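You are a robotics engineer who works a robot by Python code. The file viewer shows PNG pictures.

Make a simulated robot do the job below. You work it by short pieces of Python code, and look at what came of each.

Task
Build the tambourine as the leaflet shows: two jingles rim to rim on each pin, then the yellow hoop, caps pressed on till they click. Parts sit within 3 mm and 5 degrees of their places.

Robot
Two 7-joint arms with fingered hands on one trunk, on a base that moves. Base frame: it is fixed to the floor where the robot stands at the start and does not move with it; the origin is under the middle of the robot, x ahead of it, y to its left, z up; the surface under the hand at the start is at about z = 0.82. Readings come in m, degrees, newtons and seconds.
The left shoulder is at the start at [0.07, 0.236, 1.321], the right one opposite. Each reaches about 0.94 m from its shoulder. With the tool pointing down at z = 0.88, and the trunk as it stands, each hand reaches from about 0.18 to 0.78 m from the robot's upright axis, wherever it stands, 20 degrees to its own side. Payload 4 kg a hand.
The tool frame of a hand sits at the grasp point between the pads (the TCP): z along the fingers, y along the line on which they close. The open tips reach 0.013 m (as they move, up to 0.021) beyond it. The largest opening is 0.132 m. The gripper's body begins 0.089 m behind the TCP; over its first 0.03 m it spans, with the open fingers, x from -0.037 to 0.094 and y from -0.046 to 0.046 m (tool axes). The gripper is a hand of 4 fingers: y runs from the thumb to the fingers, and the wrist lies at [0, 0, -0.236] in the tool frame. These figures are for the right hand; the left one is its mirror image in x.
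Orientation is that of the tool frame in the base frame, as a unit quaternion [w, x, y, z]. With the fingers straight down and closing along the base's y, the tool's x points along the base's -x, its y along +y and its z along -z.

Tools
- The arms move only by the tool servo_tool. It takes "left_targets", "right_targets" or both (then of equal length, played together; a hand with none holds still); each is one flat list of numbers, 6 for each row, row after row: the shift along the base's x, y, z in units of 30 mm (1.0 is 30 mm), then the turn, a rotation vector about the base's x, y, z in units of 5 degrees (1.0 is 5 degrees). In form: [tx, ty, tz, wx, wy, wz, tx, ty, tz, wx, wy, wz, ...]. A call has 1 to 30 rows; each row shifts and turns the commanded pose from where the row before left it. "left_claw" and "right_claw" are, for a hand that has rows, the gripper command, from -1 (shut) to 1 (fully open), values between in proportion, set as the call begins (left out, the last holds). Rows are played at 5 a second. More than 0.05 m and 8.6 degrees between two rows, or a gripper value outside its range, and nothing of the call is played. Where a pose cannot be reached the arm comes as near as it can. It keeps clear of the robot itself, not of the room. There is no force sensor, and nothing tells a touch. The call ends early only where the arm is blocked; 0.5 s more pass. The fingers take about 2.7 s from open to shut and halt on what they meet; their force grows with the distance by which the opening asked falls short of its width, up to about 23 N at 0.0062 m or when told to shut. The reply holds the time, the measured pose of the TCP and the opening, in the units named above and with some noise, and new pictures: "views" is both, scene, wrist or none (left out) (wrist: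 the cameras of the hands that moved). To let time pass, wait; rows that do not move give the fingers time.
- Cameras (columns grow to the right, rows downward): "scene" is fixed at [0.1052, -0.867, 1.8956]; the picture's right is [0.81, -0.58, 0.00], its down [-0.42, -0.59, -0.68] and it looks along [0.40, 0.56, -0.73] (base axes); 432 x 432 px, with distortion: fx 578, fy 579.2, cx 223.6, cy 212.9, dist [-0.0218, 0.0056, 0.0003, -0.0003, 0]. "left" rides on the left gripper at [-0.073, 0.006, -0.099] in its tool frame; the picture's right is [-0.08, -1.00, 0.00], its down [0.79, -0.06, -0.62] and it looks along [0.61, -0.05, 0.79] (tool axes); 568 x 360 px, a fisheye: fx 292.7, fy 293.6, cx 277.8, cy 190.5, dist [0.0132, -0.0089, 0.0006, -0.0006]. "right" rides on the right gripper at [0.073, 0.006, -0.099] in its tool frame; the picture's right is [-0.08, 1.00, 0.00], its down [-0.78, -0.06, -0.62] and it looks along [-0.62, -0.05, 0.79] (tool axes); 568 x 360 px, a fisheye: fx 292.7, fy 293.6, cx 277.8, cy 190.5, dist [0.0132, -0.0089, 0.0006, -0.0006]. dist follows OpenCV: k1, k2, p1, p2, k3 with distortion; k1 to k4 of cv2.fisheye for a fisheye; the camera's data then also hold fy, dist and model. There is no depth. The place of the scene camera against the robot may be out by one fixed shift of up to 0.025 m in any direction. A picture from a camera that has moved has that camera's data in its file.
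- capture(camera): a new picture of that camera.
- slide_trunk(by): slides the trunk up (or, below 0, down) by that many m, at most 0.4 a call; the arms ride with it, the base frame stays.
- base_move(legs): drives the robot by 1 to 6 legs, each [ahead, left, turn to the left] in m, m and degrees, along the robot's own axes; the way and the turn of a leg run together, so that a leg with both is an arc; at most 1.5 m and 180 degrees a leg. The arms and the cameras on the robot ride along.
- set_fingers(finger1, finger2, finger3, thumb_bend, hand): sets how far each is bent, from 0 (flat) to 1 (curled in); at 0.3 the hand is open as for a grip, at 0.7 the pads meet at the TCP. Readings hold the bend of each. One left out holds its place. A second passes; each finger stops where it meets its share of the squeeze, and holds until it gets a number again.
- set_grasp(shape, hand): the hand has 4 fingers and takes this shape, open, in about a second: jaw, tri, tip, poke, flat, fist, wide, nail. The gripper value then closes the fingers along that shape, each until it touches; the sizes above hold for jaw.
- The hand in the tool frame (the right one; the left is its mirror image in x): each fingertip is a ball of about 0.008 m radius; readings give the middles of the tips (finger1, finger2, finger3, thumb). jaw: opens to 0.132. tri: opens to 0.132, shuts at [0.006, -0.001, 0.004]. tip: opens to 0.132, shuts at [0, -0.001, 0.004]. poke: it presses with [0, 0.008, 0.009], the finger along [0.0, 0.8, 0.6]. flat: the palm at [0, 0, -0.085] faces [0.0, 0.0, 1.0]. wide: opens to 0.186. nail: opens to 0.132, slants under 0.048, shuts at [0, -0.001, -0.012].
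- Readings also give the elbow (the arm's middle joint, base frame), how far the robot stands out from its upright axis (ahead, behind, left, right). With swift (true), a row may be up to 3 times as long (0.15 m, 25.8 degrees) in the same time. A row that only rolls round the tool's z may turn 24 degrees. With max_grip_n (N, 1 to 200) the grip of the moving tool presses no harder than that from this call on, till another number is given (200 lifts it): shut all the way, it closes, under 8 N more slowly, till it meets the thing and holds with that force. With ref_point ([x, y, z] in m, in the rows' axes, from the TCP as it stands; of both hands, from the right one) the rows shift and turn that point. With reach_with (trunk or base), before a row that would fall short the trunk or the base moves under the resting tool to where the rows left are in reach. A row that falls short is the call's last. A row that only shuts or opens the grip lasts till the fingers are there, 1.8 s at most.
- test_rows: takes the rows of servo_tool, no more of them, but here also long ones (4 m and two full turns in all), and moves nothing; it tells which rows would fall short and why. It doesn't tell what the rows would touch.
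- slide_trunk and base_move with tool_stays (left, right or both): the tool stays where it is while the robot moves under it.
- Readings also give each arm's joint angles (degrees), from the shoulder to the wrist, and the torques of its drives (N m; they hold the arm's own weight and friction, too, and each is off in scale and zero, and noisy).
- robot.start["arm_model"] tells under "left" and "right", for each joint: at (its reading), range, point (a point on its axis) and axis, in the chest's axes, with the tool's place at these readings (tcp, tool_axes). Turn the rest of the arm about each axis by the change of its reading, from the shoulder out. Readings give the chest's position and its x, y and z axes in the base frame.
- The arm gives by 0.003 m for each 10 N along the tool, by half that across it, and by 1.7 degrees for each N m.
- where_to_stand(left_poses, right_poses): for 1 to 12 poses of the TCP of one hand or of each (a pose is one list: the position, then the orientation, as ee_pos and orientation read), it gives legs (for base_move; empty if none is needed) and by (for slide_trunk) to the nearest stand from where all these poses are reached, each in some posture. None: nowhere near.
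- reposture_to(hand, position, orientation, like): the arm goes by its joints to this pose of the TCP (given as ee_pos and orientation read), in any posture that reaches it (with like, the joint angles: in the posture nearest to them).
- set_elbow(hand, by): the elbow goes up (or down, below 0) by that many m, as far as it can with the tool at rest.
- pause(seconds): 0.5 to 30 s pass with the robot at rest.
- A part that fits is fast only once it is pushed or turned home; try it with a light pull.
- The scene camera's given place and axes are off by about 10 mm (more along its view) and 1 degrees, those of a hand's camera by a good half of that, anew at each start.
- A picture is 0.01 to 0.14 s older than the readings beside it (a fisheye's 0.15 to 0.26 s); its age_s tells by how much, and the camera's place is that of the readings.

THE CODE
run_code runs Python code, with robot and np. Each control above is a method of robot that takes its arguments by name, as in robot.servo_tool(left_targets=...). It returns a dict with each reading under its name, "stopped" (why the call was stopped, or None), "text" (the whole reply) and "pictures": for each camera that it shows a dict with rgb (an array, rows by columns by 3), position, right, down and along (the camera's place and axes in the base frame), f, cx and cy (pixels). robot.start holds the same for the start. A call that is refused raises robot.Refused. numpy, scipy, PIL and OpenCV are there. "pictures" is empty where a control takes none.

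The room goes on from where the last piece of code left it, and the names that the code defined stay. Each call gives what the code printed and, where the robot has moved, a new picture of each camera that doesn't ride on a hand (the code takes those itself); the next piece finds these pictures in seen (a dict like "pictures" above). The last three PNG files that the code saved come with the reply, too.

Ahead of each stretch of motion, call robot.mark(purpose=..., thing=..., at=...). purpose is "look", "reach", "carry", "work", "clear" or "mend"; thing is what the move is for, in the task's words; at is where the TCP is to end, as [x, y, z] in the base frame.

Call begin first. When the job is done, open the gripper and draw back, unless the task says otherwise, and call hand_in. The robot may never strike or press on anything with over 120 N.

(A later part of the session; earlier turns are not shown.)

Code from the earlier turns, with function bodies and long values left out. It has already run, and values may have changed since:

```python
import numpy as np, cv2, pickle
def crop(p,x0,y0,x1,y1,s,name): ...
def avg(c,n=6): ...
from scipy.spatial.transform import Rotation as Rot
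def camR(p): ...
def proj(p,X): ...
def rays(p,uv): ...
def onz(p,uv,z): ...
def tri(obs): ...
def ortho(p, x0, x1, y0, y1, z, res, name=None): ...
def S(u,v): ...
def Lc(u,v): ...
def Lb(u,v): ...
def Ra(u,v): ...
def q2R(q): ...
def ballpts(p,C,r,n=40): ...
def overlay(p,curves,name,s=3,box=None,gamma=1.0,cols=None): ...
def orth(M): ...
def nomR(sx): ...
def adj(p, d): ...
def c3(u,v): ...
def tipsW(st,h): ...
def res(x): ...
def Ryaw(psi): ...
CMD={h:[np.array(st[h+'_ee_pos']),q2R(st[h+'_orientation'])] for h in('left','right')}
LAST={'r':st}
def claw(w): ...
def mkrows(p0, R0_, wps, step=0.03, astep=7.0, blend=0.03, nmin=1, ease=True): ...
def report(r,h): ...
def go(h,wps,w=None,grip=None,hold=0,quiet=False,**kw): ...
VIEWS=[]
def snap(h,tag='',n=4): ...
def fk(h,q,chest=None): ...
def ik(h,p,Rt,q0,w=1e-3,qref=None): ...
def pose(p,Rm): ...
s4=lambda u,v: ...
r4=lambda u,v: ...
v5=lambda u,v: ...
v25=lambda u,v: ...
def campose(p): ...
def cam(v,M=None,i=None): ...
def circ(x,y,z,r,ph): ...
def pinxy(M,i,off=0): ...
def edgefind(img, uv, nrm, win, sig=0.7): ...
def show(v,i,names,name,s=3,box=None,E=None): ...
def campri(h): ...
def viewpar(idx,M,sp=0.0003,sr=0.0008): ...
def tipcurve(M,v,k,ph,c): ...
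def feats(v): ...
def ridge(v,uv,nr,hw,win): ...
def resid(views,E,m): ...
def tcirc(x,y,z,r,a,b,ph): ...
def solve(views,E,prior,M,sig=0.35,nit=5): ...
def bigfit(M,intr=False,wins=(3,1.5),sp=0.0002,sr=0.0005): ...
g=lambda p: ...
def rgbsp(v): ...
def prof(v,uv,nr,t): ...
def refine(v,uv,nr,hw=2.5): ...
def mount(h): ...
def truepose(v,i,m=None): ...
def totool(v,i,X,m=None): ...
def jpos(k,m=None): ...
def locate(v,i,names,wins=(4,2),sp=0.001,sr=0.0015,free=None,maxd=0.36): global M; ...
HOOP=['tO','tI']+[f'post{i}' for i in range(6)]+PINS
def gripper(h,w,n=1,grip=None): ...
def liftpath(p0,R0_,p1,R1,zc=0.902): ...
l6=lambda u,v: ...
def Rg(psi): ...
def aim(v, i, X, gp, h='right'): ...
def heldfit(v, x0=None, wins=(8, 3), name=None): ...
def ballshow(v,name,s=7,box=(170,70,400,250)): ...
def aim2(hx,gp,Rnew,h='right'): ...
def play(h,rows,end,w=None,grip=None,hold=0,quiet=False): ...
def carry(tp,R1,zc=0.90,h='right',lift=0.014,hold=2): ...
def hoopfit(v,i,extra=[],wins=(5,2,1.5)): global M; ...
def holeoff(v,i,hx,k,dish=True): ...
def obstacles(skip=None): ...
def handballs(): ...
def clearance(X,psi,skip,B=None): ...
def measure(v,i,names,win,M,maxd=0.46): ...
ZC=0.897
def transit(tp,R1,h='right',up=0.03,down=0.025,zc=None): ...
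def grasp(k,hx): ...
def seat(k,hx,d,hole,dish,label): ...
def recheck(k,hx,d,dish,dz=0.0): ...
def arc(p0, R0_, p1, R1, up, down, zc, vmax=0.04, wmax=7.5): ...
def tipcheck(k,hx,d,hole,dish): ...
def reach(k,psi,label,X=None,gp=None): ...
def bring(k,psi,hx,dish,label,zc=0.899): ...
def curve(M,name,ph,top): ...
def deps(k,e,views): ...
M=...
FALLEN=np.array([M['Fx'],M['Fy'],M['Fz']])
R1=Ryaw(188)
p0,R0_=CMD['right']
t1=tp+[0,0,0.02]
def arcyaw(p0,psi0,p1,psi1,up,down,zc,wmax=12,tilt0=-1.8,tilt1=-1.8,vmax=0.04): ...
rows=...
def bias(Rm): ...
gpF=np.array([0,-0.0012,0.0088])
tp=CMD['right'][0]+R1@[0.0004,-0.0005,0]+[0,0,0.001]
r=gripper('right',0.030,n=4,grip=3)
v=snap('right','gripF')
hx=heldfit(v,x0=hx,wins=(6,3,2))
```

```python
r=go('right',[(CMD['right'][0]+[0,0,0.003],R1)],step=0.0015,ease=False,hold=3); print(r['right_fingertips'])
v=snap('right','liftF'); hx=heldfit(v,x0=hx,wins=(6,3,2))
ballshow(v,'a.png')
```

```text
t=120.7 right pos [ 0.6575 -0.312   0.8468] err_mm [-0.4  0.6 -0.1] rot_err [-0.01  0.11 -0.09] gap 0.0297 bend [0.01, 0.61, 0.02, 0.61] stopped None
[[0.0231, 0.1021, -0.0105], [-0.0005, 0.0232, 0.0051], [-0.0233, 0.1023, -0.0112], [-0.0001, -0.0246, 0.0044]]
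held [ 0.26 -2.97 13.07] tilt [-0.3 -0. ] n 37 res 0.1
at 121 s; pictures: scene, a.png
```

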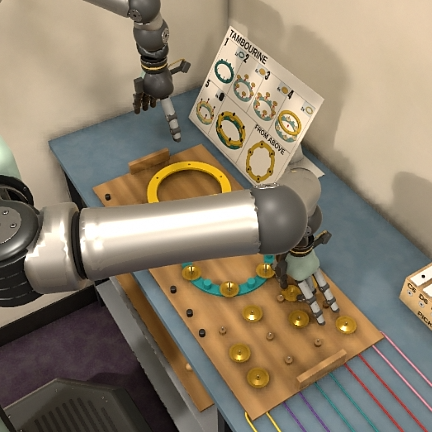

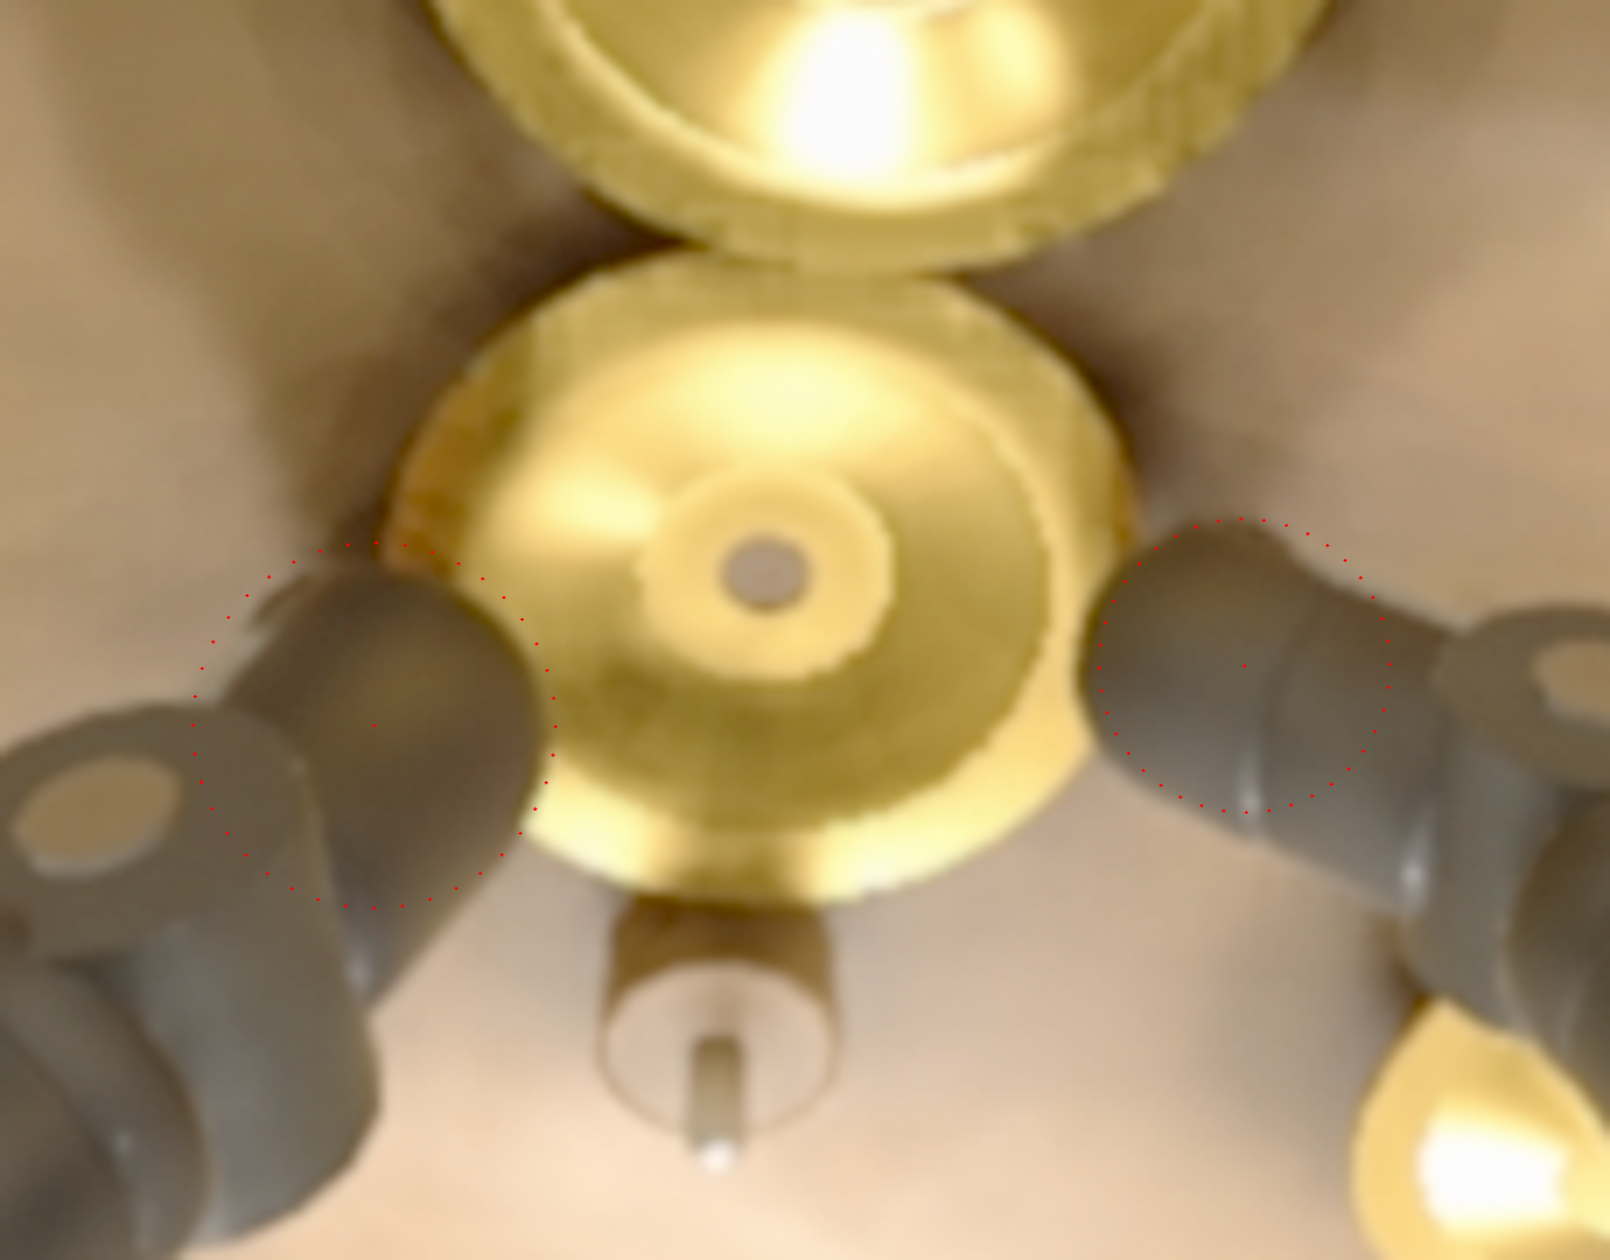

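```python
p0=CMD['right'][0]
r=go('right',[(np.r_[p0[:2],0.892],R1)],step=0.02,w=0.06)
r=robot.set_grasp(shape='nail',hand='right'); LAST['r']=r; report(r,'right'); print(r['right_fingertips'])
r=gripper('right',0.0475,n=2,grip=3); print(r['right_fingertips'])
r=robot.pause(seconds=0.5); LAST['r']=r; report(r,'right'); print(r['right_fingertips'])
v=snap('right','nailopen'); 
ballshow(v,'a.png',s=5,box=(130,60,450,280))
S4=avg('scene'); crop(S4,270,230,360,330,10,'b.png')
```

```text
t=121.9 right pos [ 0.6567 -0.312   0.8906] err_mm [-1.2  0.6 -1.4] rot_err [-0.01  0.11 -0.09] gap 0.0592 bend [0.01, 0.52, 0.0, 0.52] stopped None
t=122.8 right pos [ 0.6568 -0.3121  0.8904] err_mm [-1.1  0.5 -1.6] rot_err [-0.01  0.11 -0.09] gap 0.1301 bend [0.01, 0.31, 0.0, 0.32] stopped None
[[0.0227, 0.1021, -0.0119], [0.0001, 0.0732, 0.0049], [-0.0231, 0.1035, -0.0125], [0.0002, -0.0715, 0.0053]]
t=125.5 right pos [ 0.6568 -0.3121  0.8904] err_mm [-1.1  0.5 -1.6] rot_err [-0.01  0.11 -0.09] gap 0.0489 bend [0.03, 0.59, 0.01, 0.42] stopped None
[[0.0229, 0.0991, -0.0087], [0.0007, 0.0325, -0.0107], [-0.0232, 0.1013, -0.0121], [0.0003, -0.0343, -0.0112]]
t=126.0 right pos [ 0.6568 -0.3121  0.8904] err_mm [-1.1  0.5 -1.6] rot_err [-0.01  0.11 -0.09] gap 0.0489 bend [0.04, 0.59, 0.01, 0.42] stopped None
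[[0.0227, 0.1002, -0.0113], [0.0007, 0.0325, -0.0107], [-0.0232, 0.1013, -0.0121], [0.0003, -0.0343, -0.0112]]
at 126 s; pictures: scene, a.png, b.png
```

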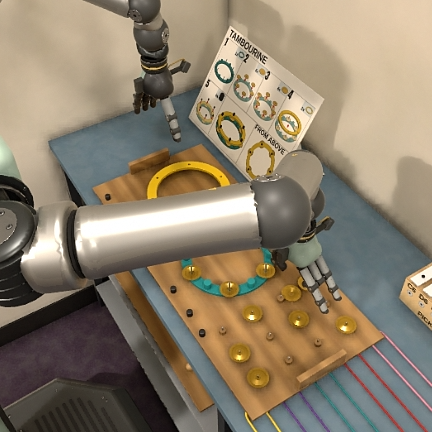

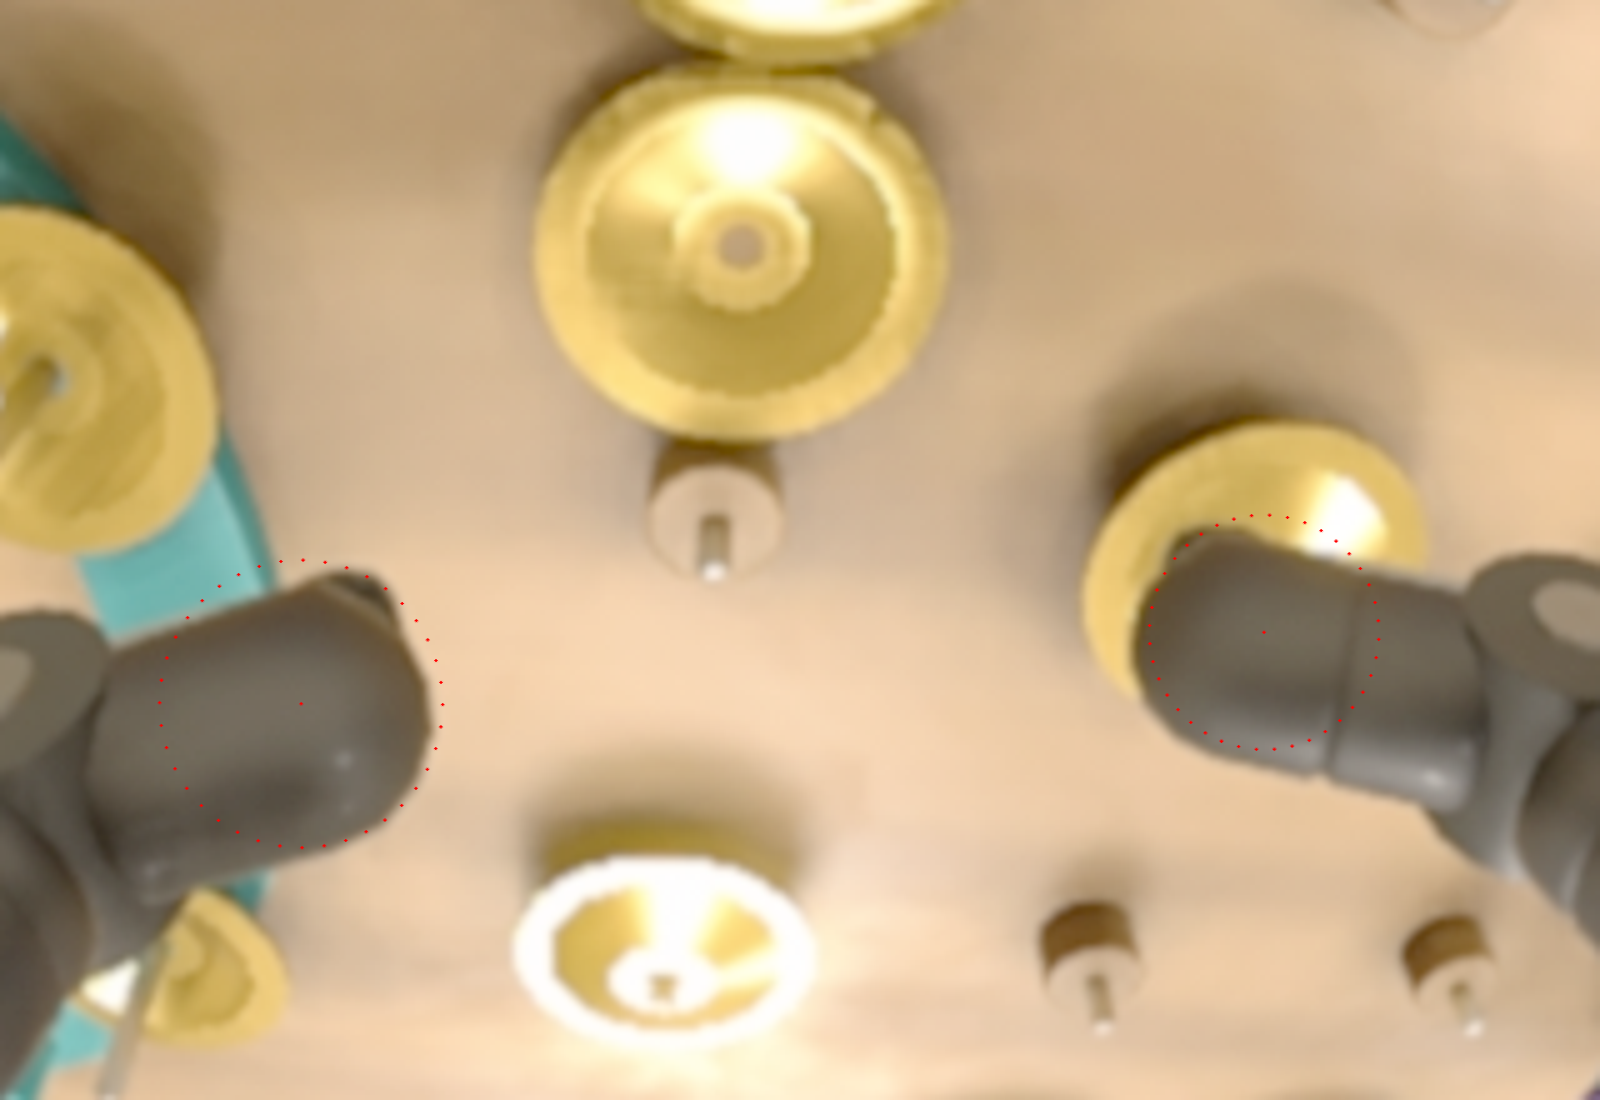

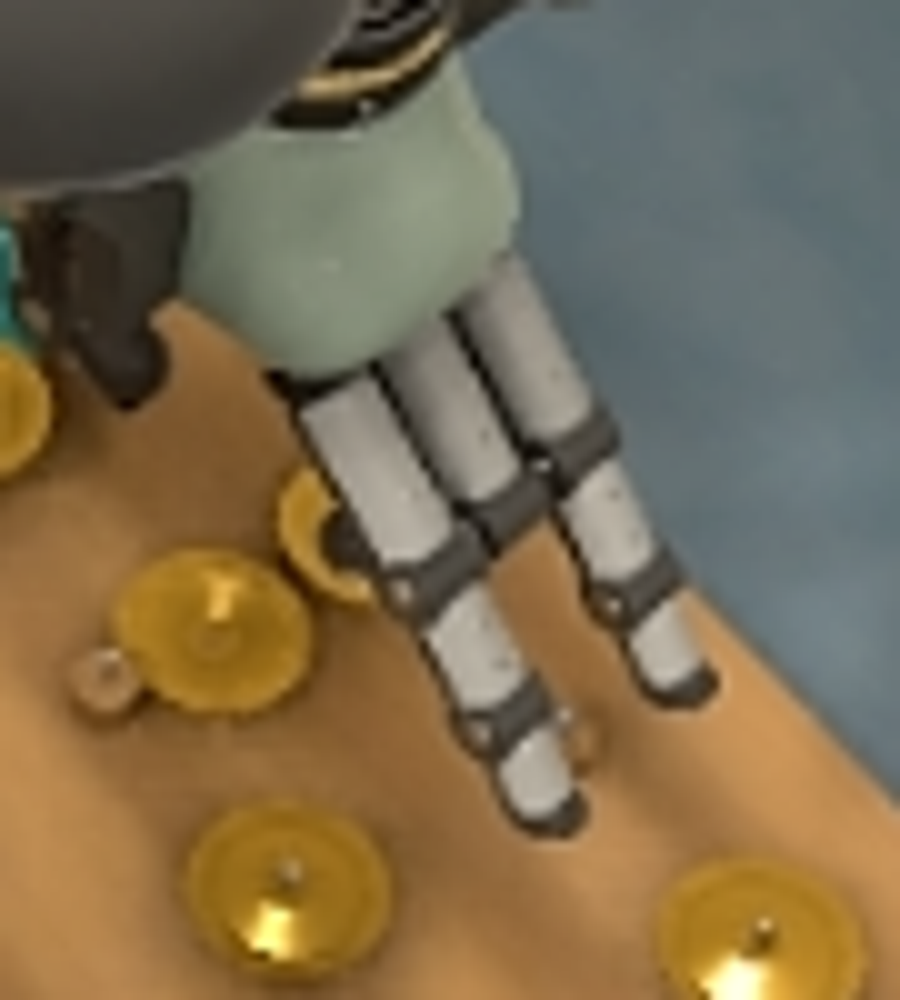

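```python
def toolcam(v):
    mp,mR=mount(v['hand']); c=dict(v); c['position']=mp; c['right'],c['down'],c['along']=mR; return c
def onx(v,uv,x):
    c=toolcam(v); r_=rays(c,uv); t=(x-c['position'][0])/r_[:,0]; return c['position']+r_*t[:,None]
n5=lambda u,v: [130+u/5-.4,60+v/5-.4]
print('thumb apex',onx(v,[n5(432,720)],0),'finger apex',onx(v,[n5(1133,645)],0))
for x in(0,0.003,0.005): print('thumb nail',x,onx(v,[n5(398,625),n5(378,580),n5(340,573)],x)*1000,'finger nail',onx(v,[n5(1168,555),n5(1195,533)],x)*1000)
print('hubs',onx(v,[n5(-15,685),n5(1592,615)],0.009)*1000)
i=len(VIEWS)-1
E,sd=locate(v,i,['A2','A4','B3','B1']+HOOP,wins=(8,3,2),sp=0.002)
for win in(8,3,2):
    E=measure(v,i,['JF'],win,M); M,sd,e=solve(VIEWS,E,{'Fx':(M['Fx'],0.01),'Fy':(M['Fy'],0.01)},M)
print(e,M['Fx'],M['Fy'],truepose(v,i)[0]-CMD['right'][0])
FALLEN=np.array([M['Fx'],M['Fy'],M['Fz']])
overlay(v,[],'a.png',s=3,gamma=0.6)
overlay(v,[],'b.png',s=14,box=(170,160,230,240),gamma=0.5);
```

```text
thumb apex [[ 0.     -0.0244 -0.0135]] finger apex [[ 0.      0.0233 -0.0103]]
thumb nail 0 [[  0.     -28.8158  -2.4683]
 [  0.     -31.5877   3.5472]
 [  0.     -35.0294   4.9304]] finger nail [[ 0.     28.2143 -0.1193]
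 [ 0.     30.9934  2.5183]]
thumb nail 0.003 [[  3.     -27.3568  -6.5323]
 [  3.     -29.995   -0.8071]
 [  3.     -33.2706   0.5094]] finger nail [[ 3.     26.9212 -4.2967]
 [ 3.     29.5662 -1.7863]]
thumb nail 0.005 [[  5.     -26.3842  -9.2417]
 [  5.     -28.9332  -3.71  ]
 [  5.     -32.098   -2.438 ]] finger nail [[ 5.     26.0591 -7.0816]
 [ 5.     28.6148 -4.6561]]
hubs [[  9.     -53.61   -17.8694]
 [  9.      50.8401 -21.4902]]
view 60 nailopen n 102 res 0.18 dv [ 0.3 -1.  -1.3  0.5 -1.9  1.2]
0.21054210924174155 0.660441058820364 -0.309037405271659 [ 0.0027  0.0001 -0.0006]
at 126 s; pictures: a.png, b.png
```

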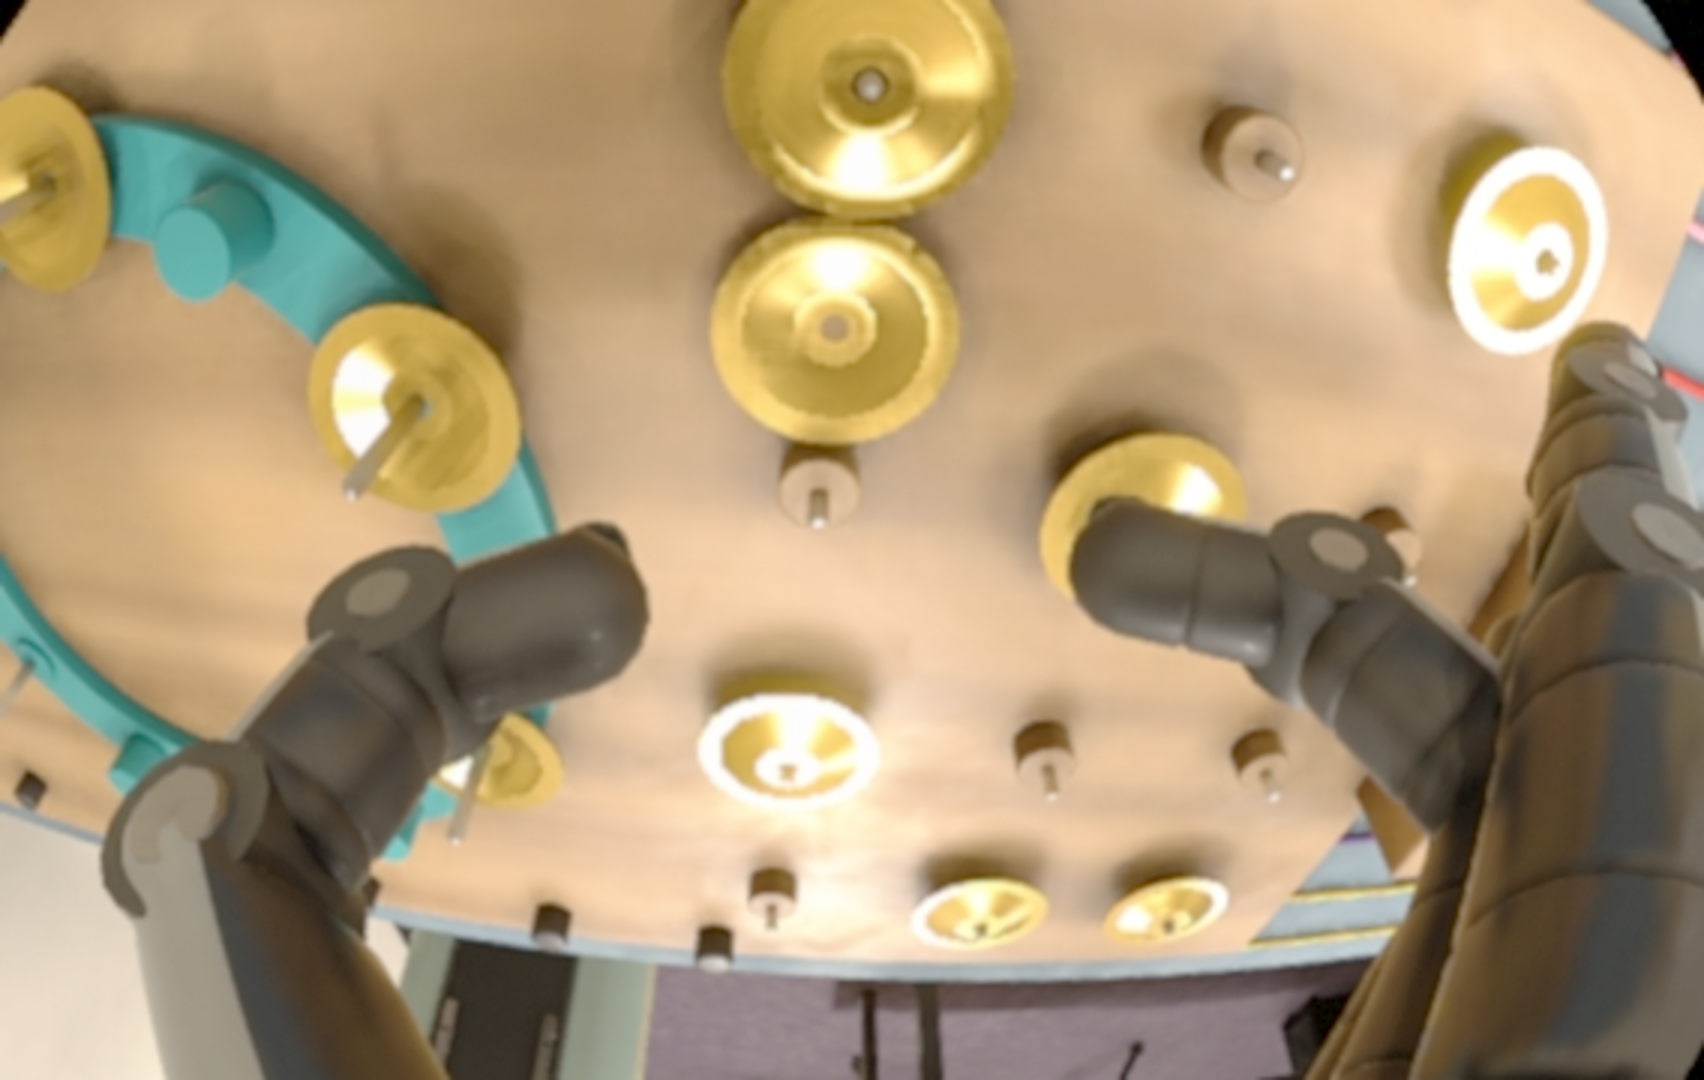

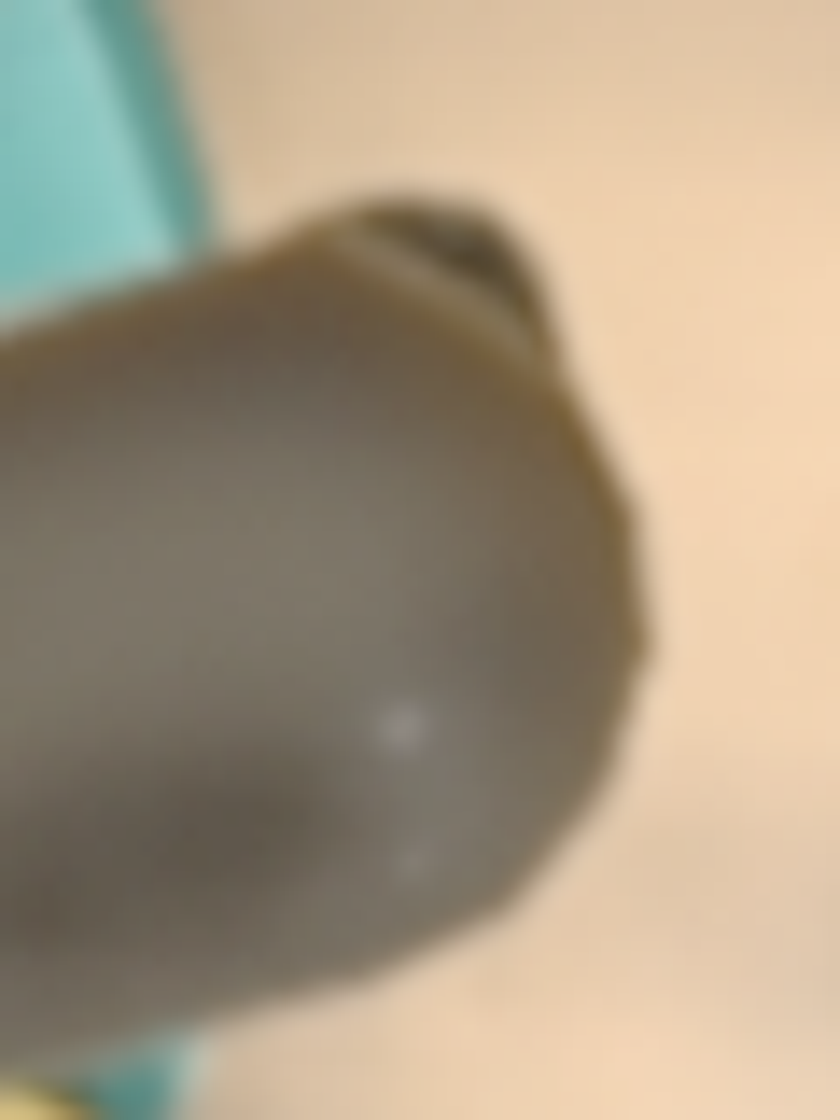

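```python
R1=Ryaw(215); gpN=np.array([0,-0.0005,-0.006])
tp=FALLEN-R1@gpN-bias(R1)*[1,1,0]
robot.mark(purpose='mend',thing='fallen lower jingle',at=[float(x) for x in tp])
p0=CMD['right'][0]
rows=mkrows(p0,CMD['right'][1],[(np.r_[tp[:2],0.874],R1),(tp+[0,0,0.022],R1)],step=0.015,astep=6,blend=0.008)
tr=robot.test_rows(right_targets=[float(x) for x in np.vstack([rows,[[0,0,-0.022/0.03,0,0,0]]]).ravel()]); print(tr['text'])
assert 'every row' in tr['text']
r=play('right',[rows],(tp+[0,0,0.022],R1),hold=2); print(r['right_joint angles'],r['right_fingertips'])
v=snap('right','nailF'); hx=heldfit(v,x0=np.r_[gpN+[0,0,0.022],0,0],wins=(12,4,2),name='a.png')
crop(v,0,0,568,360,2.5,'b.png')
```

```text
every row is in reach
right fingertips at the last pose, as now bent (base frame): [[0.734, -0.378, 0.837], [0.676, -0.335, 0.838], [0.697, -0.406, 0.839], [0.638, -0.281, 0.839]]
t=128.0 right pos [ 0.6565 -0.3088  0.849 ] err_mm [-0.9  0.2 -0.7] rot_err [ 0.   0.  -0.2] gap 0.0489 bend [0.01, 0.59, 0.01, 0.42] stopped None
[95.7, 27.5, -132.8, 79.3, -50.9, 11.6, -160.7] [[0.0229, 0.1032, -0.0115], [0.0007, 0.0325, -0.0107], [-0.0232, 0.1013, -0.0121], [0.0003, -0.0343, -0.0112]]
held [ 0.3   0.27 16.81] tilt [0.6 0.5] n 80 res 0.1
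at 128 s; pictures: scene, a.png, b.png
```

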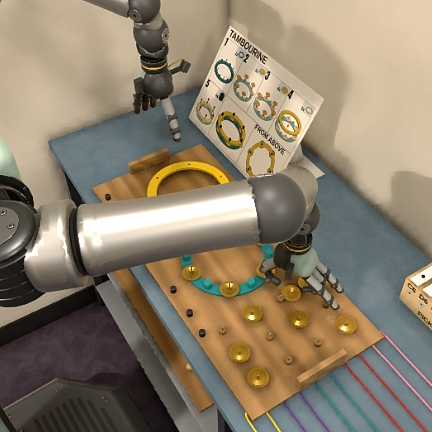

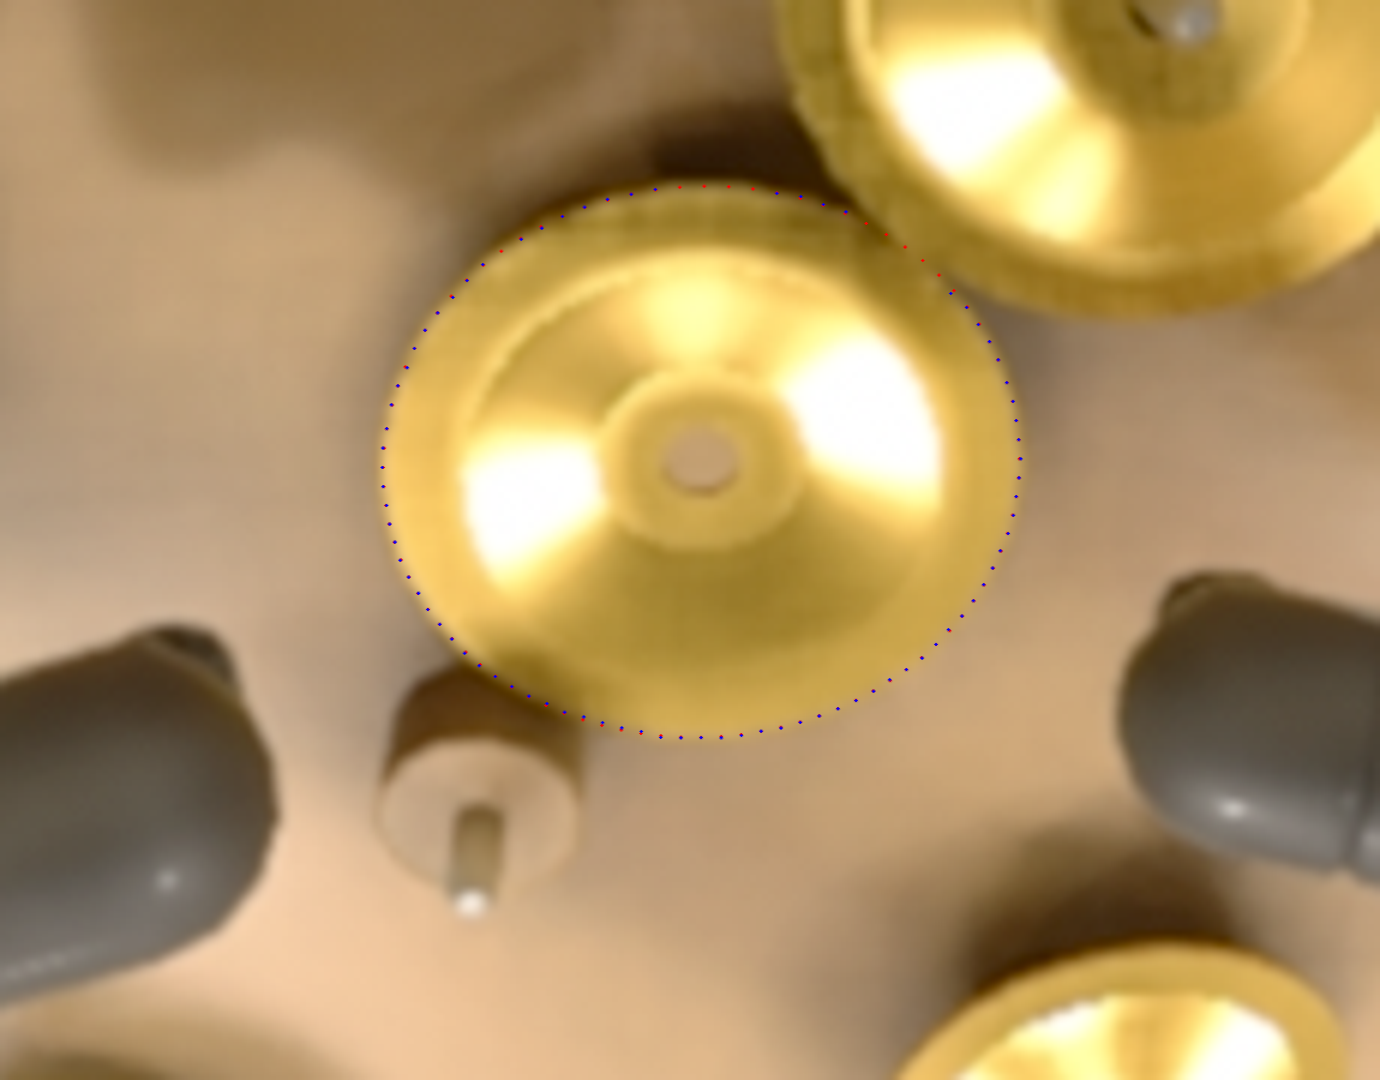

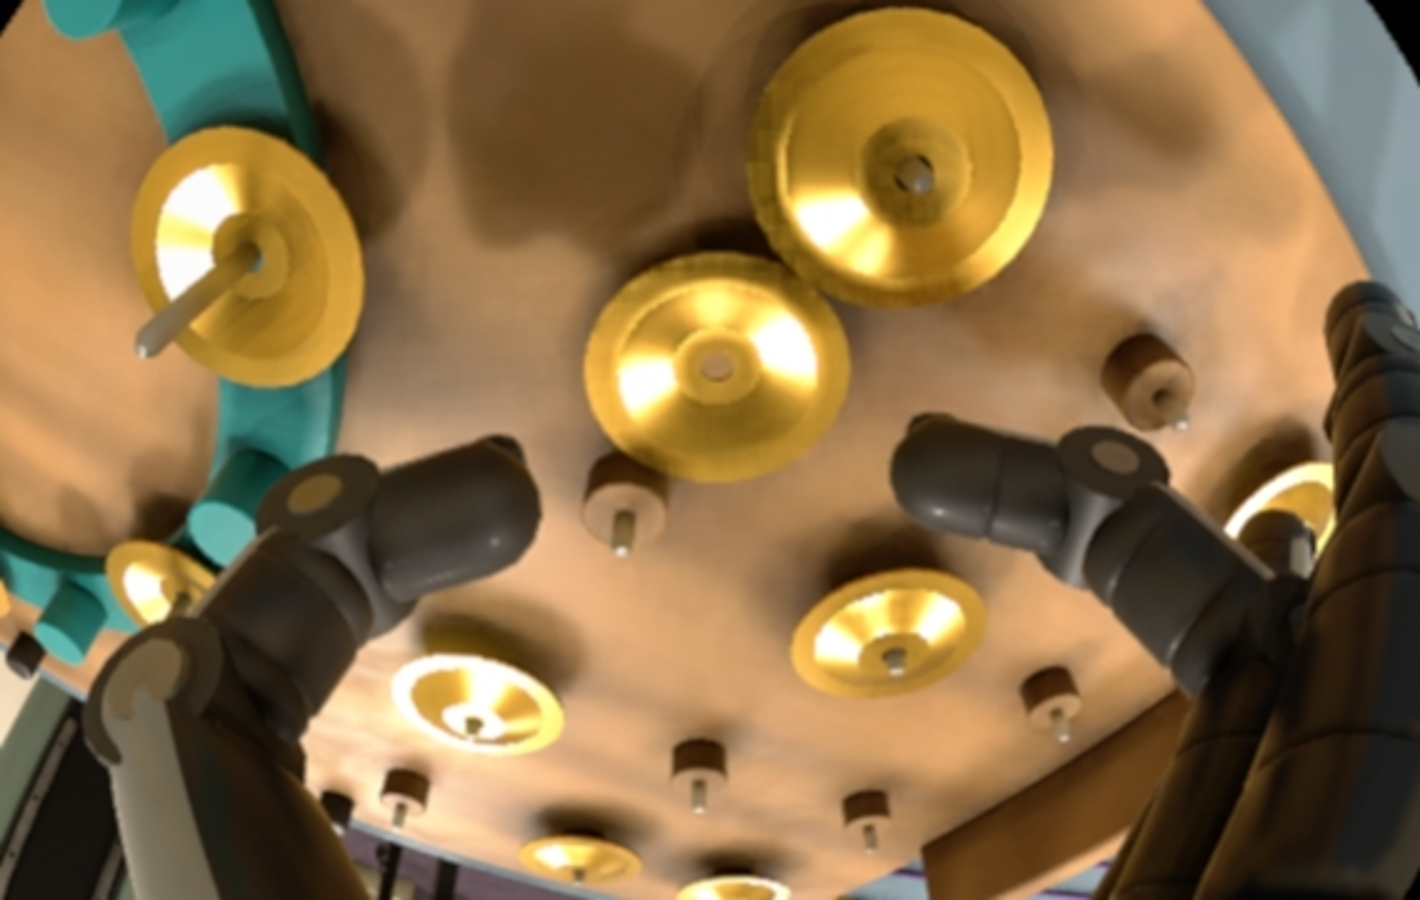

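```python
gpN=np.array([0,-0.0005,-0.0047]); tp=aim2(hx,gpN,R1)
r=go('right',[(tp,R1)],step=0.007,hold=2); print(r['right_fingertips'])
v=snap('right','nailF2'); hx=heldfit(v,x0=np.r_[gpN,0,0],wins=(8,4,2),name='a.png')
if hx is not None and np.linalg.norm(hx[:3]-gpN)<0.0018:
    r=gripper('right',0.018,n=4,grip=4); print(r['right_fingertips'])
    v=snap('right','nailF3'); hx=heldfit(v,x0=hx,wins=(6,3,2))
    ballshow(v,'b.png',s=6,box=(170,80,400,260))
```

```text
t=129.5 right pos [ 0.6581 -0.309   0.8264] err_mm [ 0.1  0.4 -1.8] rot_err [ 0.   0.  -0.2] gap 0.0489 bend [0.01, 0.59, 0.01, 0.42] stopped None
[[0.0229, 0.1032, -0.0115], [0.0007, 0.0325, -0.0107], [-0.0232, 0.1013, -0.0121], [0.0003, -0.0343, -0.0112]]
held [-0.88 -0.64 -5.79] tilt [0.3 0.4] n 72 res 0.1
t=131.2 right pos [ 0.6604 -0.3098  0.8302] err_mm [ 2.4 -0.4  2. ] rot_err [-0.66 -0.57 -0.31] gap 0.0349 bend [0.11, 0.64, 0.09, 0.47] stopped None
[[0.022, 0.0936, -0.0043], [-0.0002, 0.0251, -0.0107], [-0.0223, 0.0942, -0.0055], [0.0003, -0.0284, -0.0114]]
held [-1.87 -0.91 -4.47] tilt [ 0.5 -0.1] n 53 res 0.1
at 131 s; pictures: scene, a.png, b.png
```

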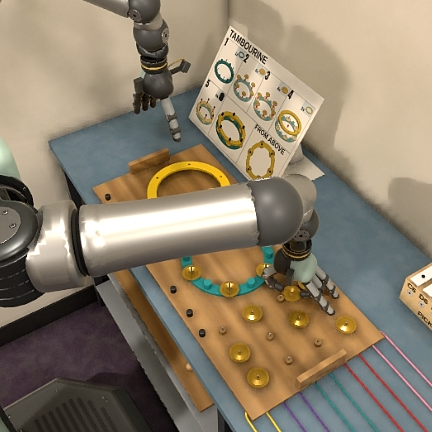

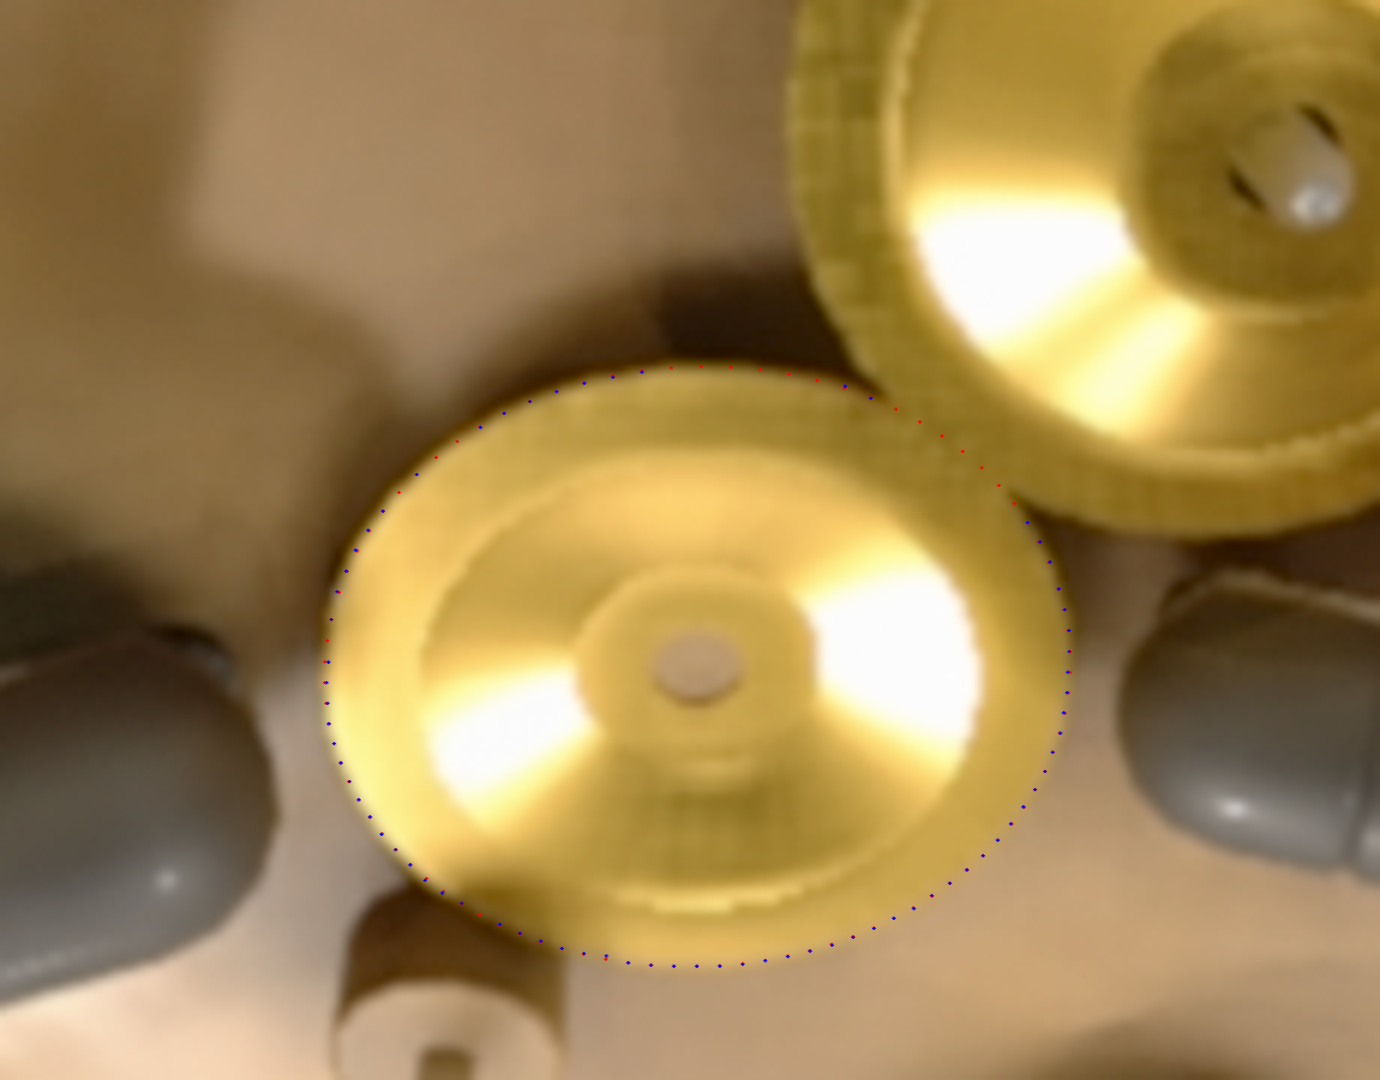

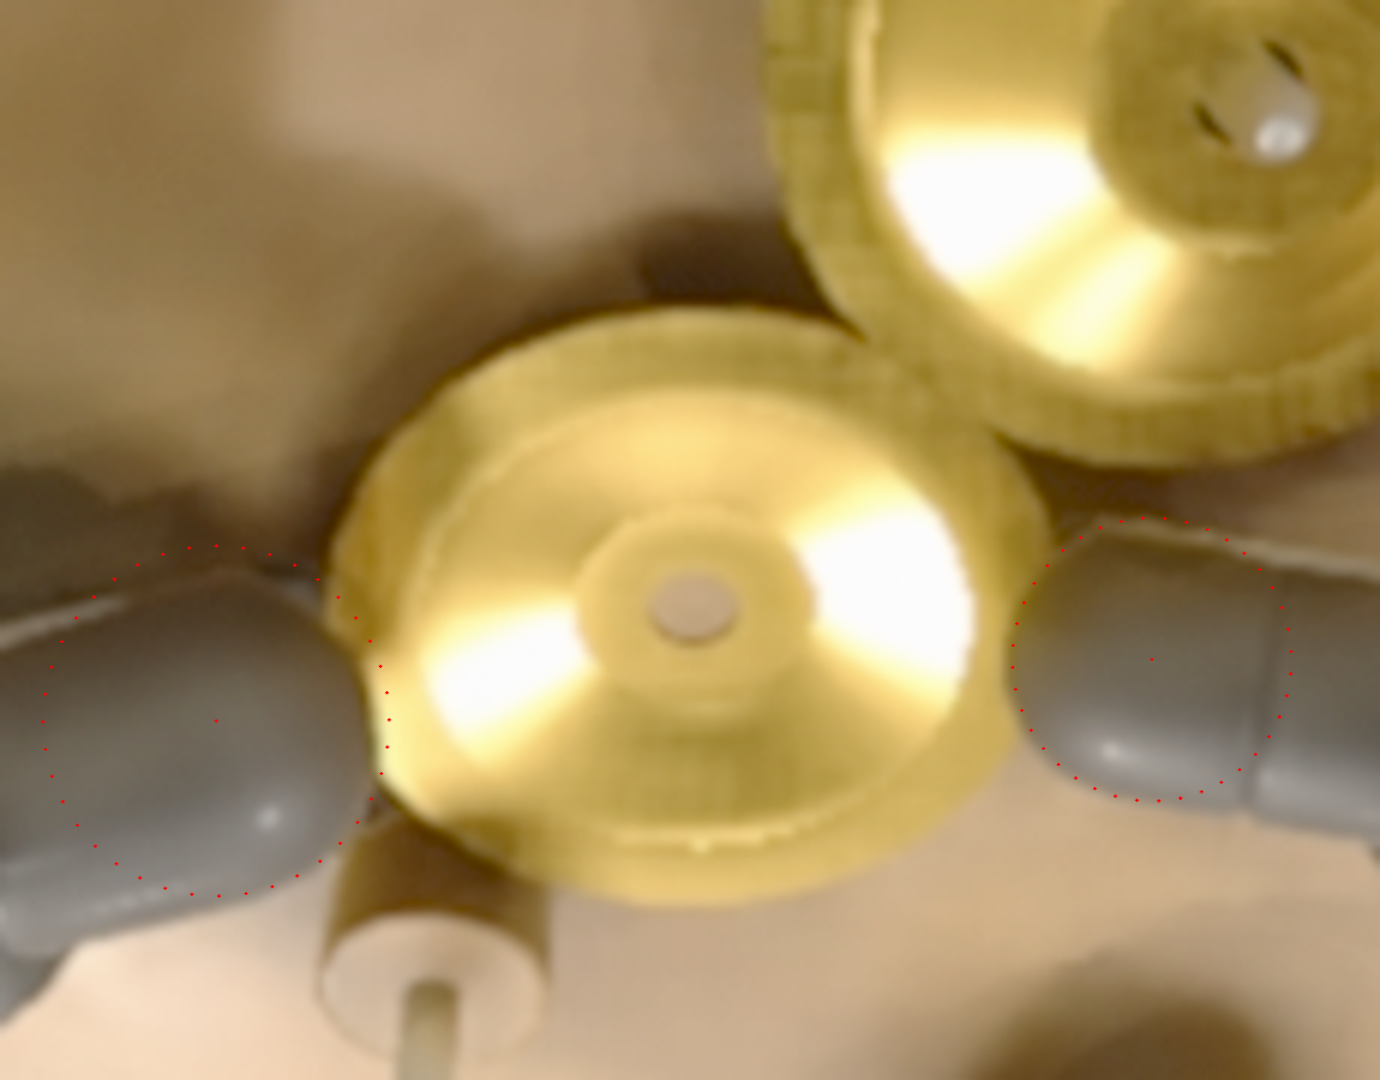

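```python
r=go('right',[(CMD['right'][0]+[0.001,0,0.0045],R1)],step=0.0009,ease=False,hold=3); print(r['right_fingertips'])
v=snap('right','nailF4'); hx=heldfit(v,x0=hx,wins=(8,3,2))
ballshow(v,'b.png',s=6,box=(170,80,400,260))
```

```text
t=133.2 right pos [ 0.66   -0.3096  0.8331] err_mm [ 1.  -0.2  0.4] rot_err [-0.29 -0.21 -0.34] gap 0.0348 bend [0.15, 0.64, 0.11, 0.47] stopped None
[[0.0237, 0.0889, -0.0026], [-0.0002, 0.0251, -0.0107], [-0.0227, 0.0908, -0.0026], [-0.0008, -0.027, -0.0128]]
held [-1.78 -0.78 -4.41] tilt [ 1.  -1.2] n 53 res 0.09
at 133 s; pictures: scene, b.png
```

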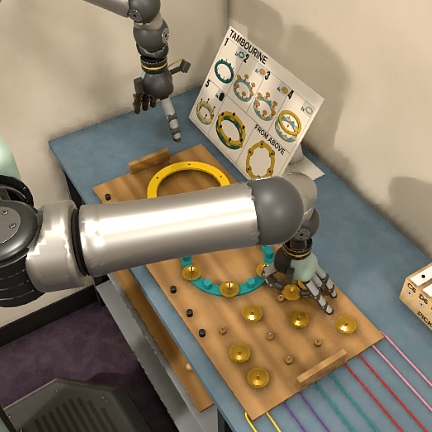

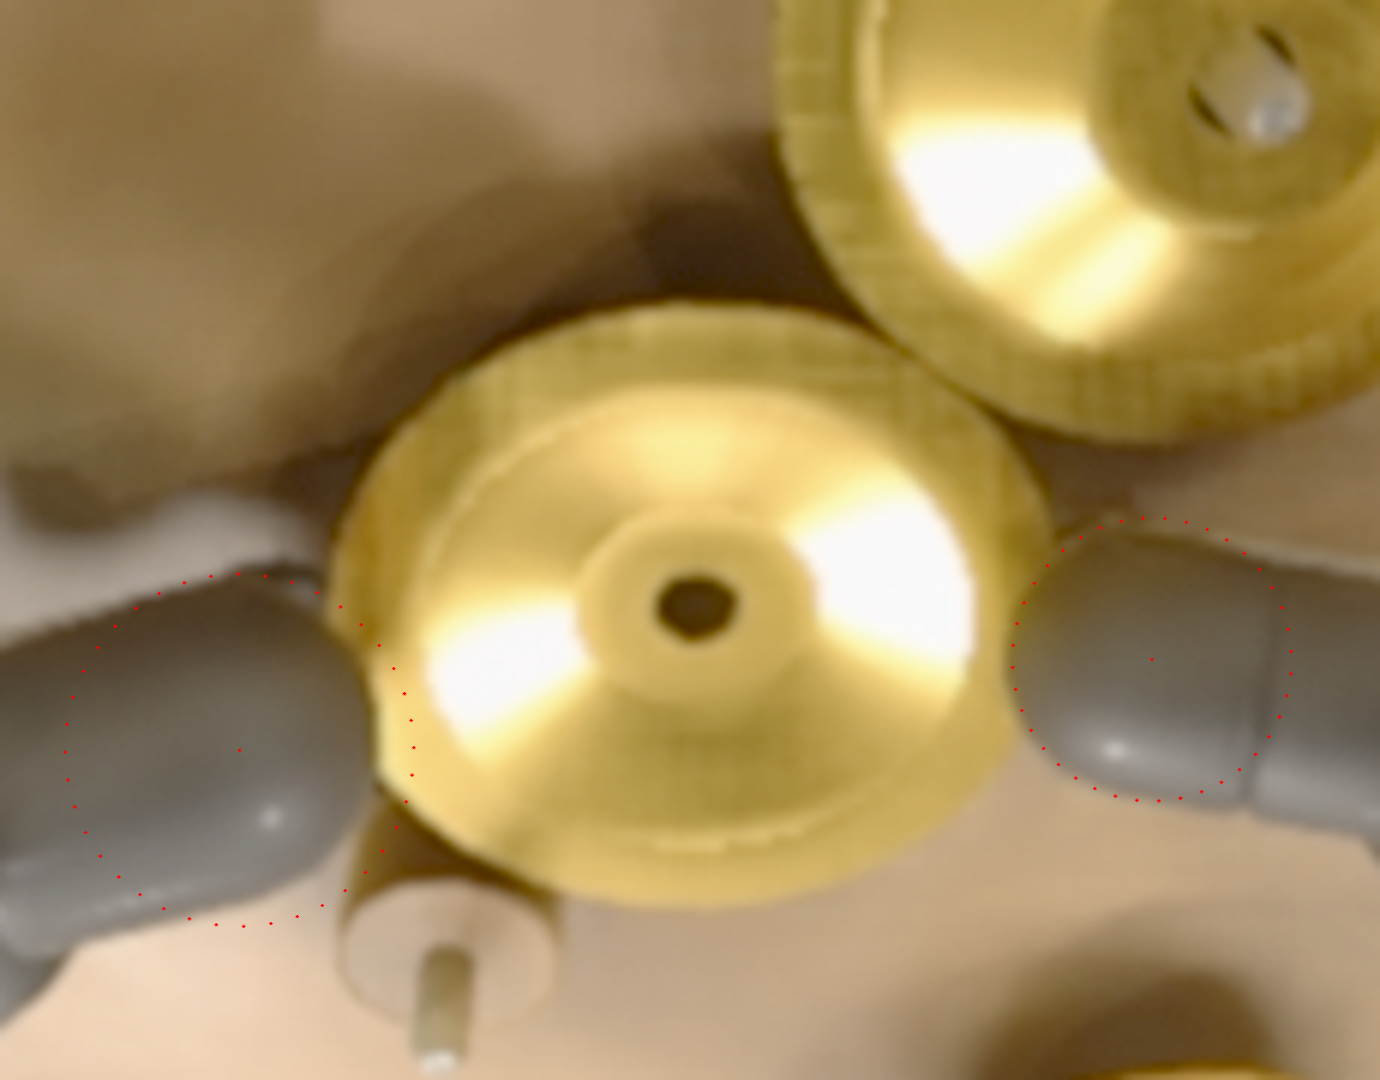

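```python
i=len(VIEWS)-1
E,sd=locate(v,i,['A2','A4','B3','B1']+HOOP,wins=(8,3,2),sp=0.002)
t,Rt=truepose(v,i); Xd=t+Rt@hx[:3]
print(Xd,'gap to pedestal',np.linalg.norm(Xd[:2]-jpos('A3')[:2])-0.030,'gap to A4',np.linalg.norm(Xd[:2]-jpos('A4')[:2])-0.044,t-CMD['right'][0]-bias(Rt))
px=pinxy(M,2); robot.mark(purpose='carry',thing='lower jingle 6',at=[float(px[0]),float(px[1]),0.845])
r=go('right',[(CMD['right'][0]+[0.0004,0,0.016],R1)],step=0.0025,ease=False,hold=2); print(r['right_fingertips'])
v=snap('right','nailF5'); hx=heldfit(v,x0=hx,wins=(8,3,2))
ballshow(v,'b.png',s=6,box=(170,80,400,260))
```

```text
view 64 nailF4 n 79 res 0.14 dv [ 1.6 -0.5 -0.7 -1.5  0.1  1.6]
[ 0.6608 -0.3091  0.8373] gap to pedestal 0.000993896441414295 gap to A4 0.0012874835497435067 [0.0003 0.0011 0.0002]
t=135.1 right pos [ 0.6614 -0.3098  0.8482] err_mm [ 2.  -0.4 -0.5] rot_err [-0.03  0.11 -0.45] gap 0.0348 bend [0.13, 0.64, 0.13, 0.47] stopped None
[[0.0223, 0.0907, -0.0029], [-0.0002, 0.0251, -0.0107], [-0.0225, 0.0906, -0.0037], [-0.0008, -0.027, -0.0128]]
held [-2.14 -0.69 -3.89] tilt [ 0.6 -2.1] n 73 res 0.13
at 135 s; pictures: scene, b.png
```

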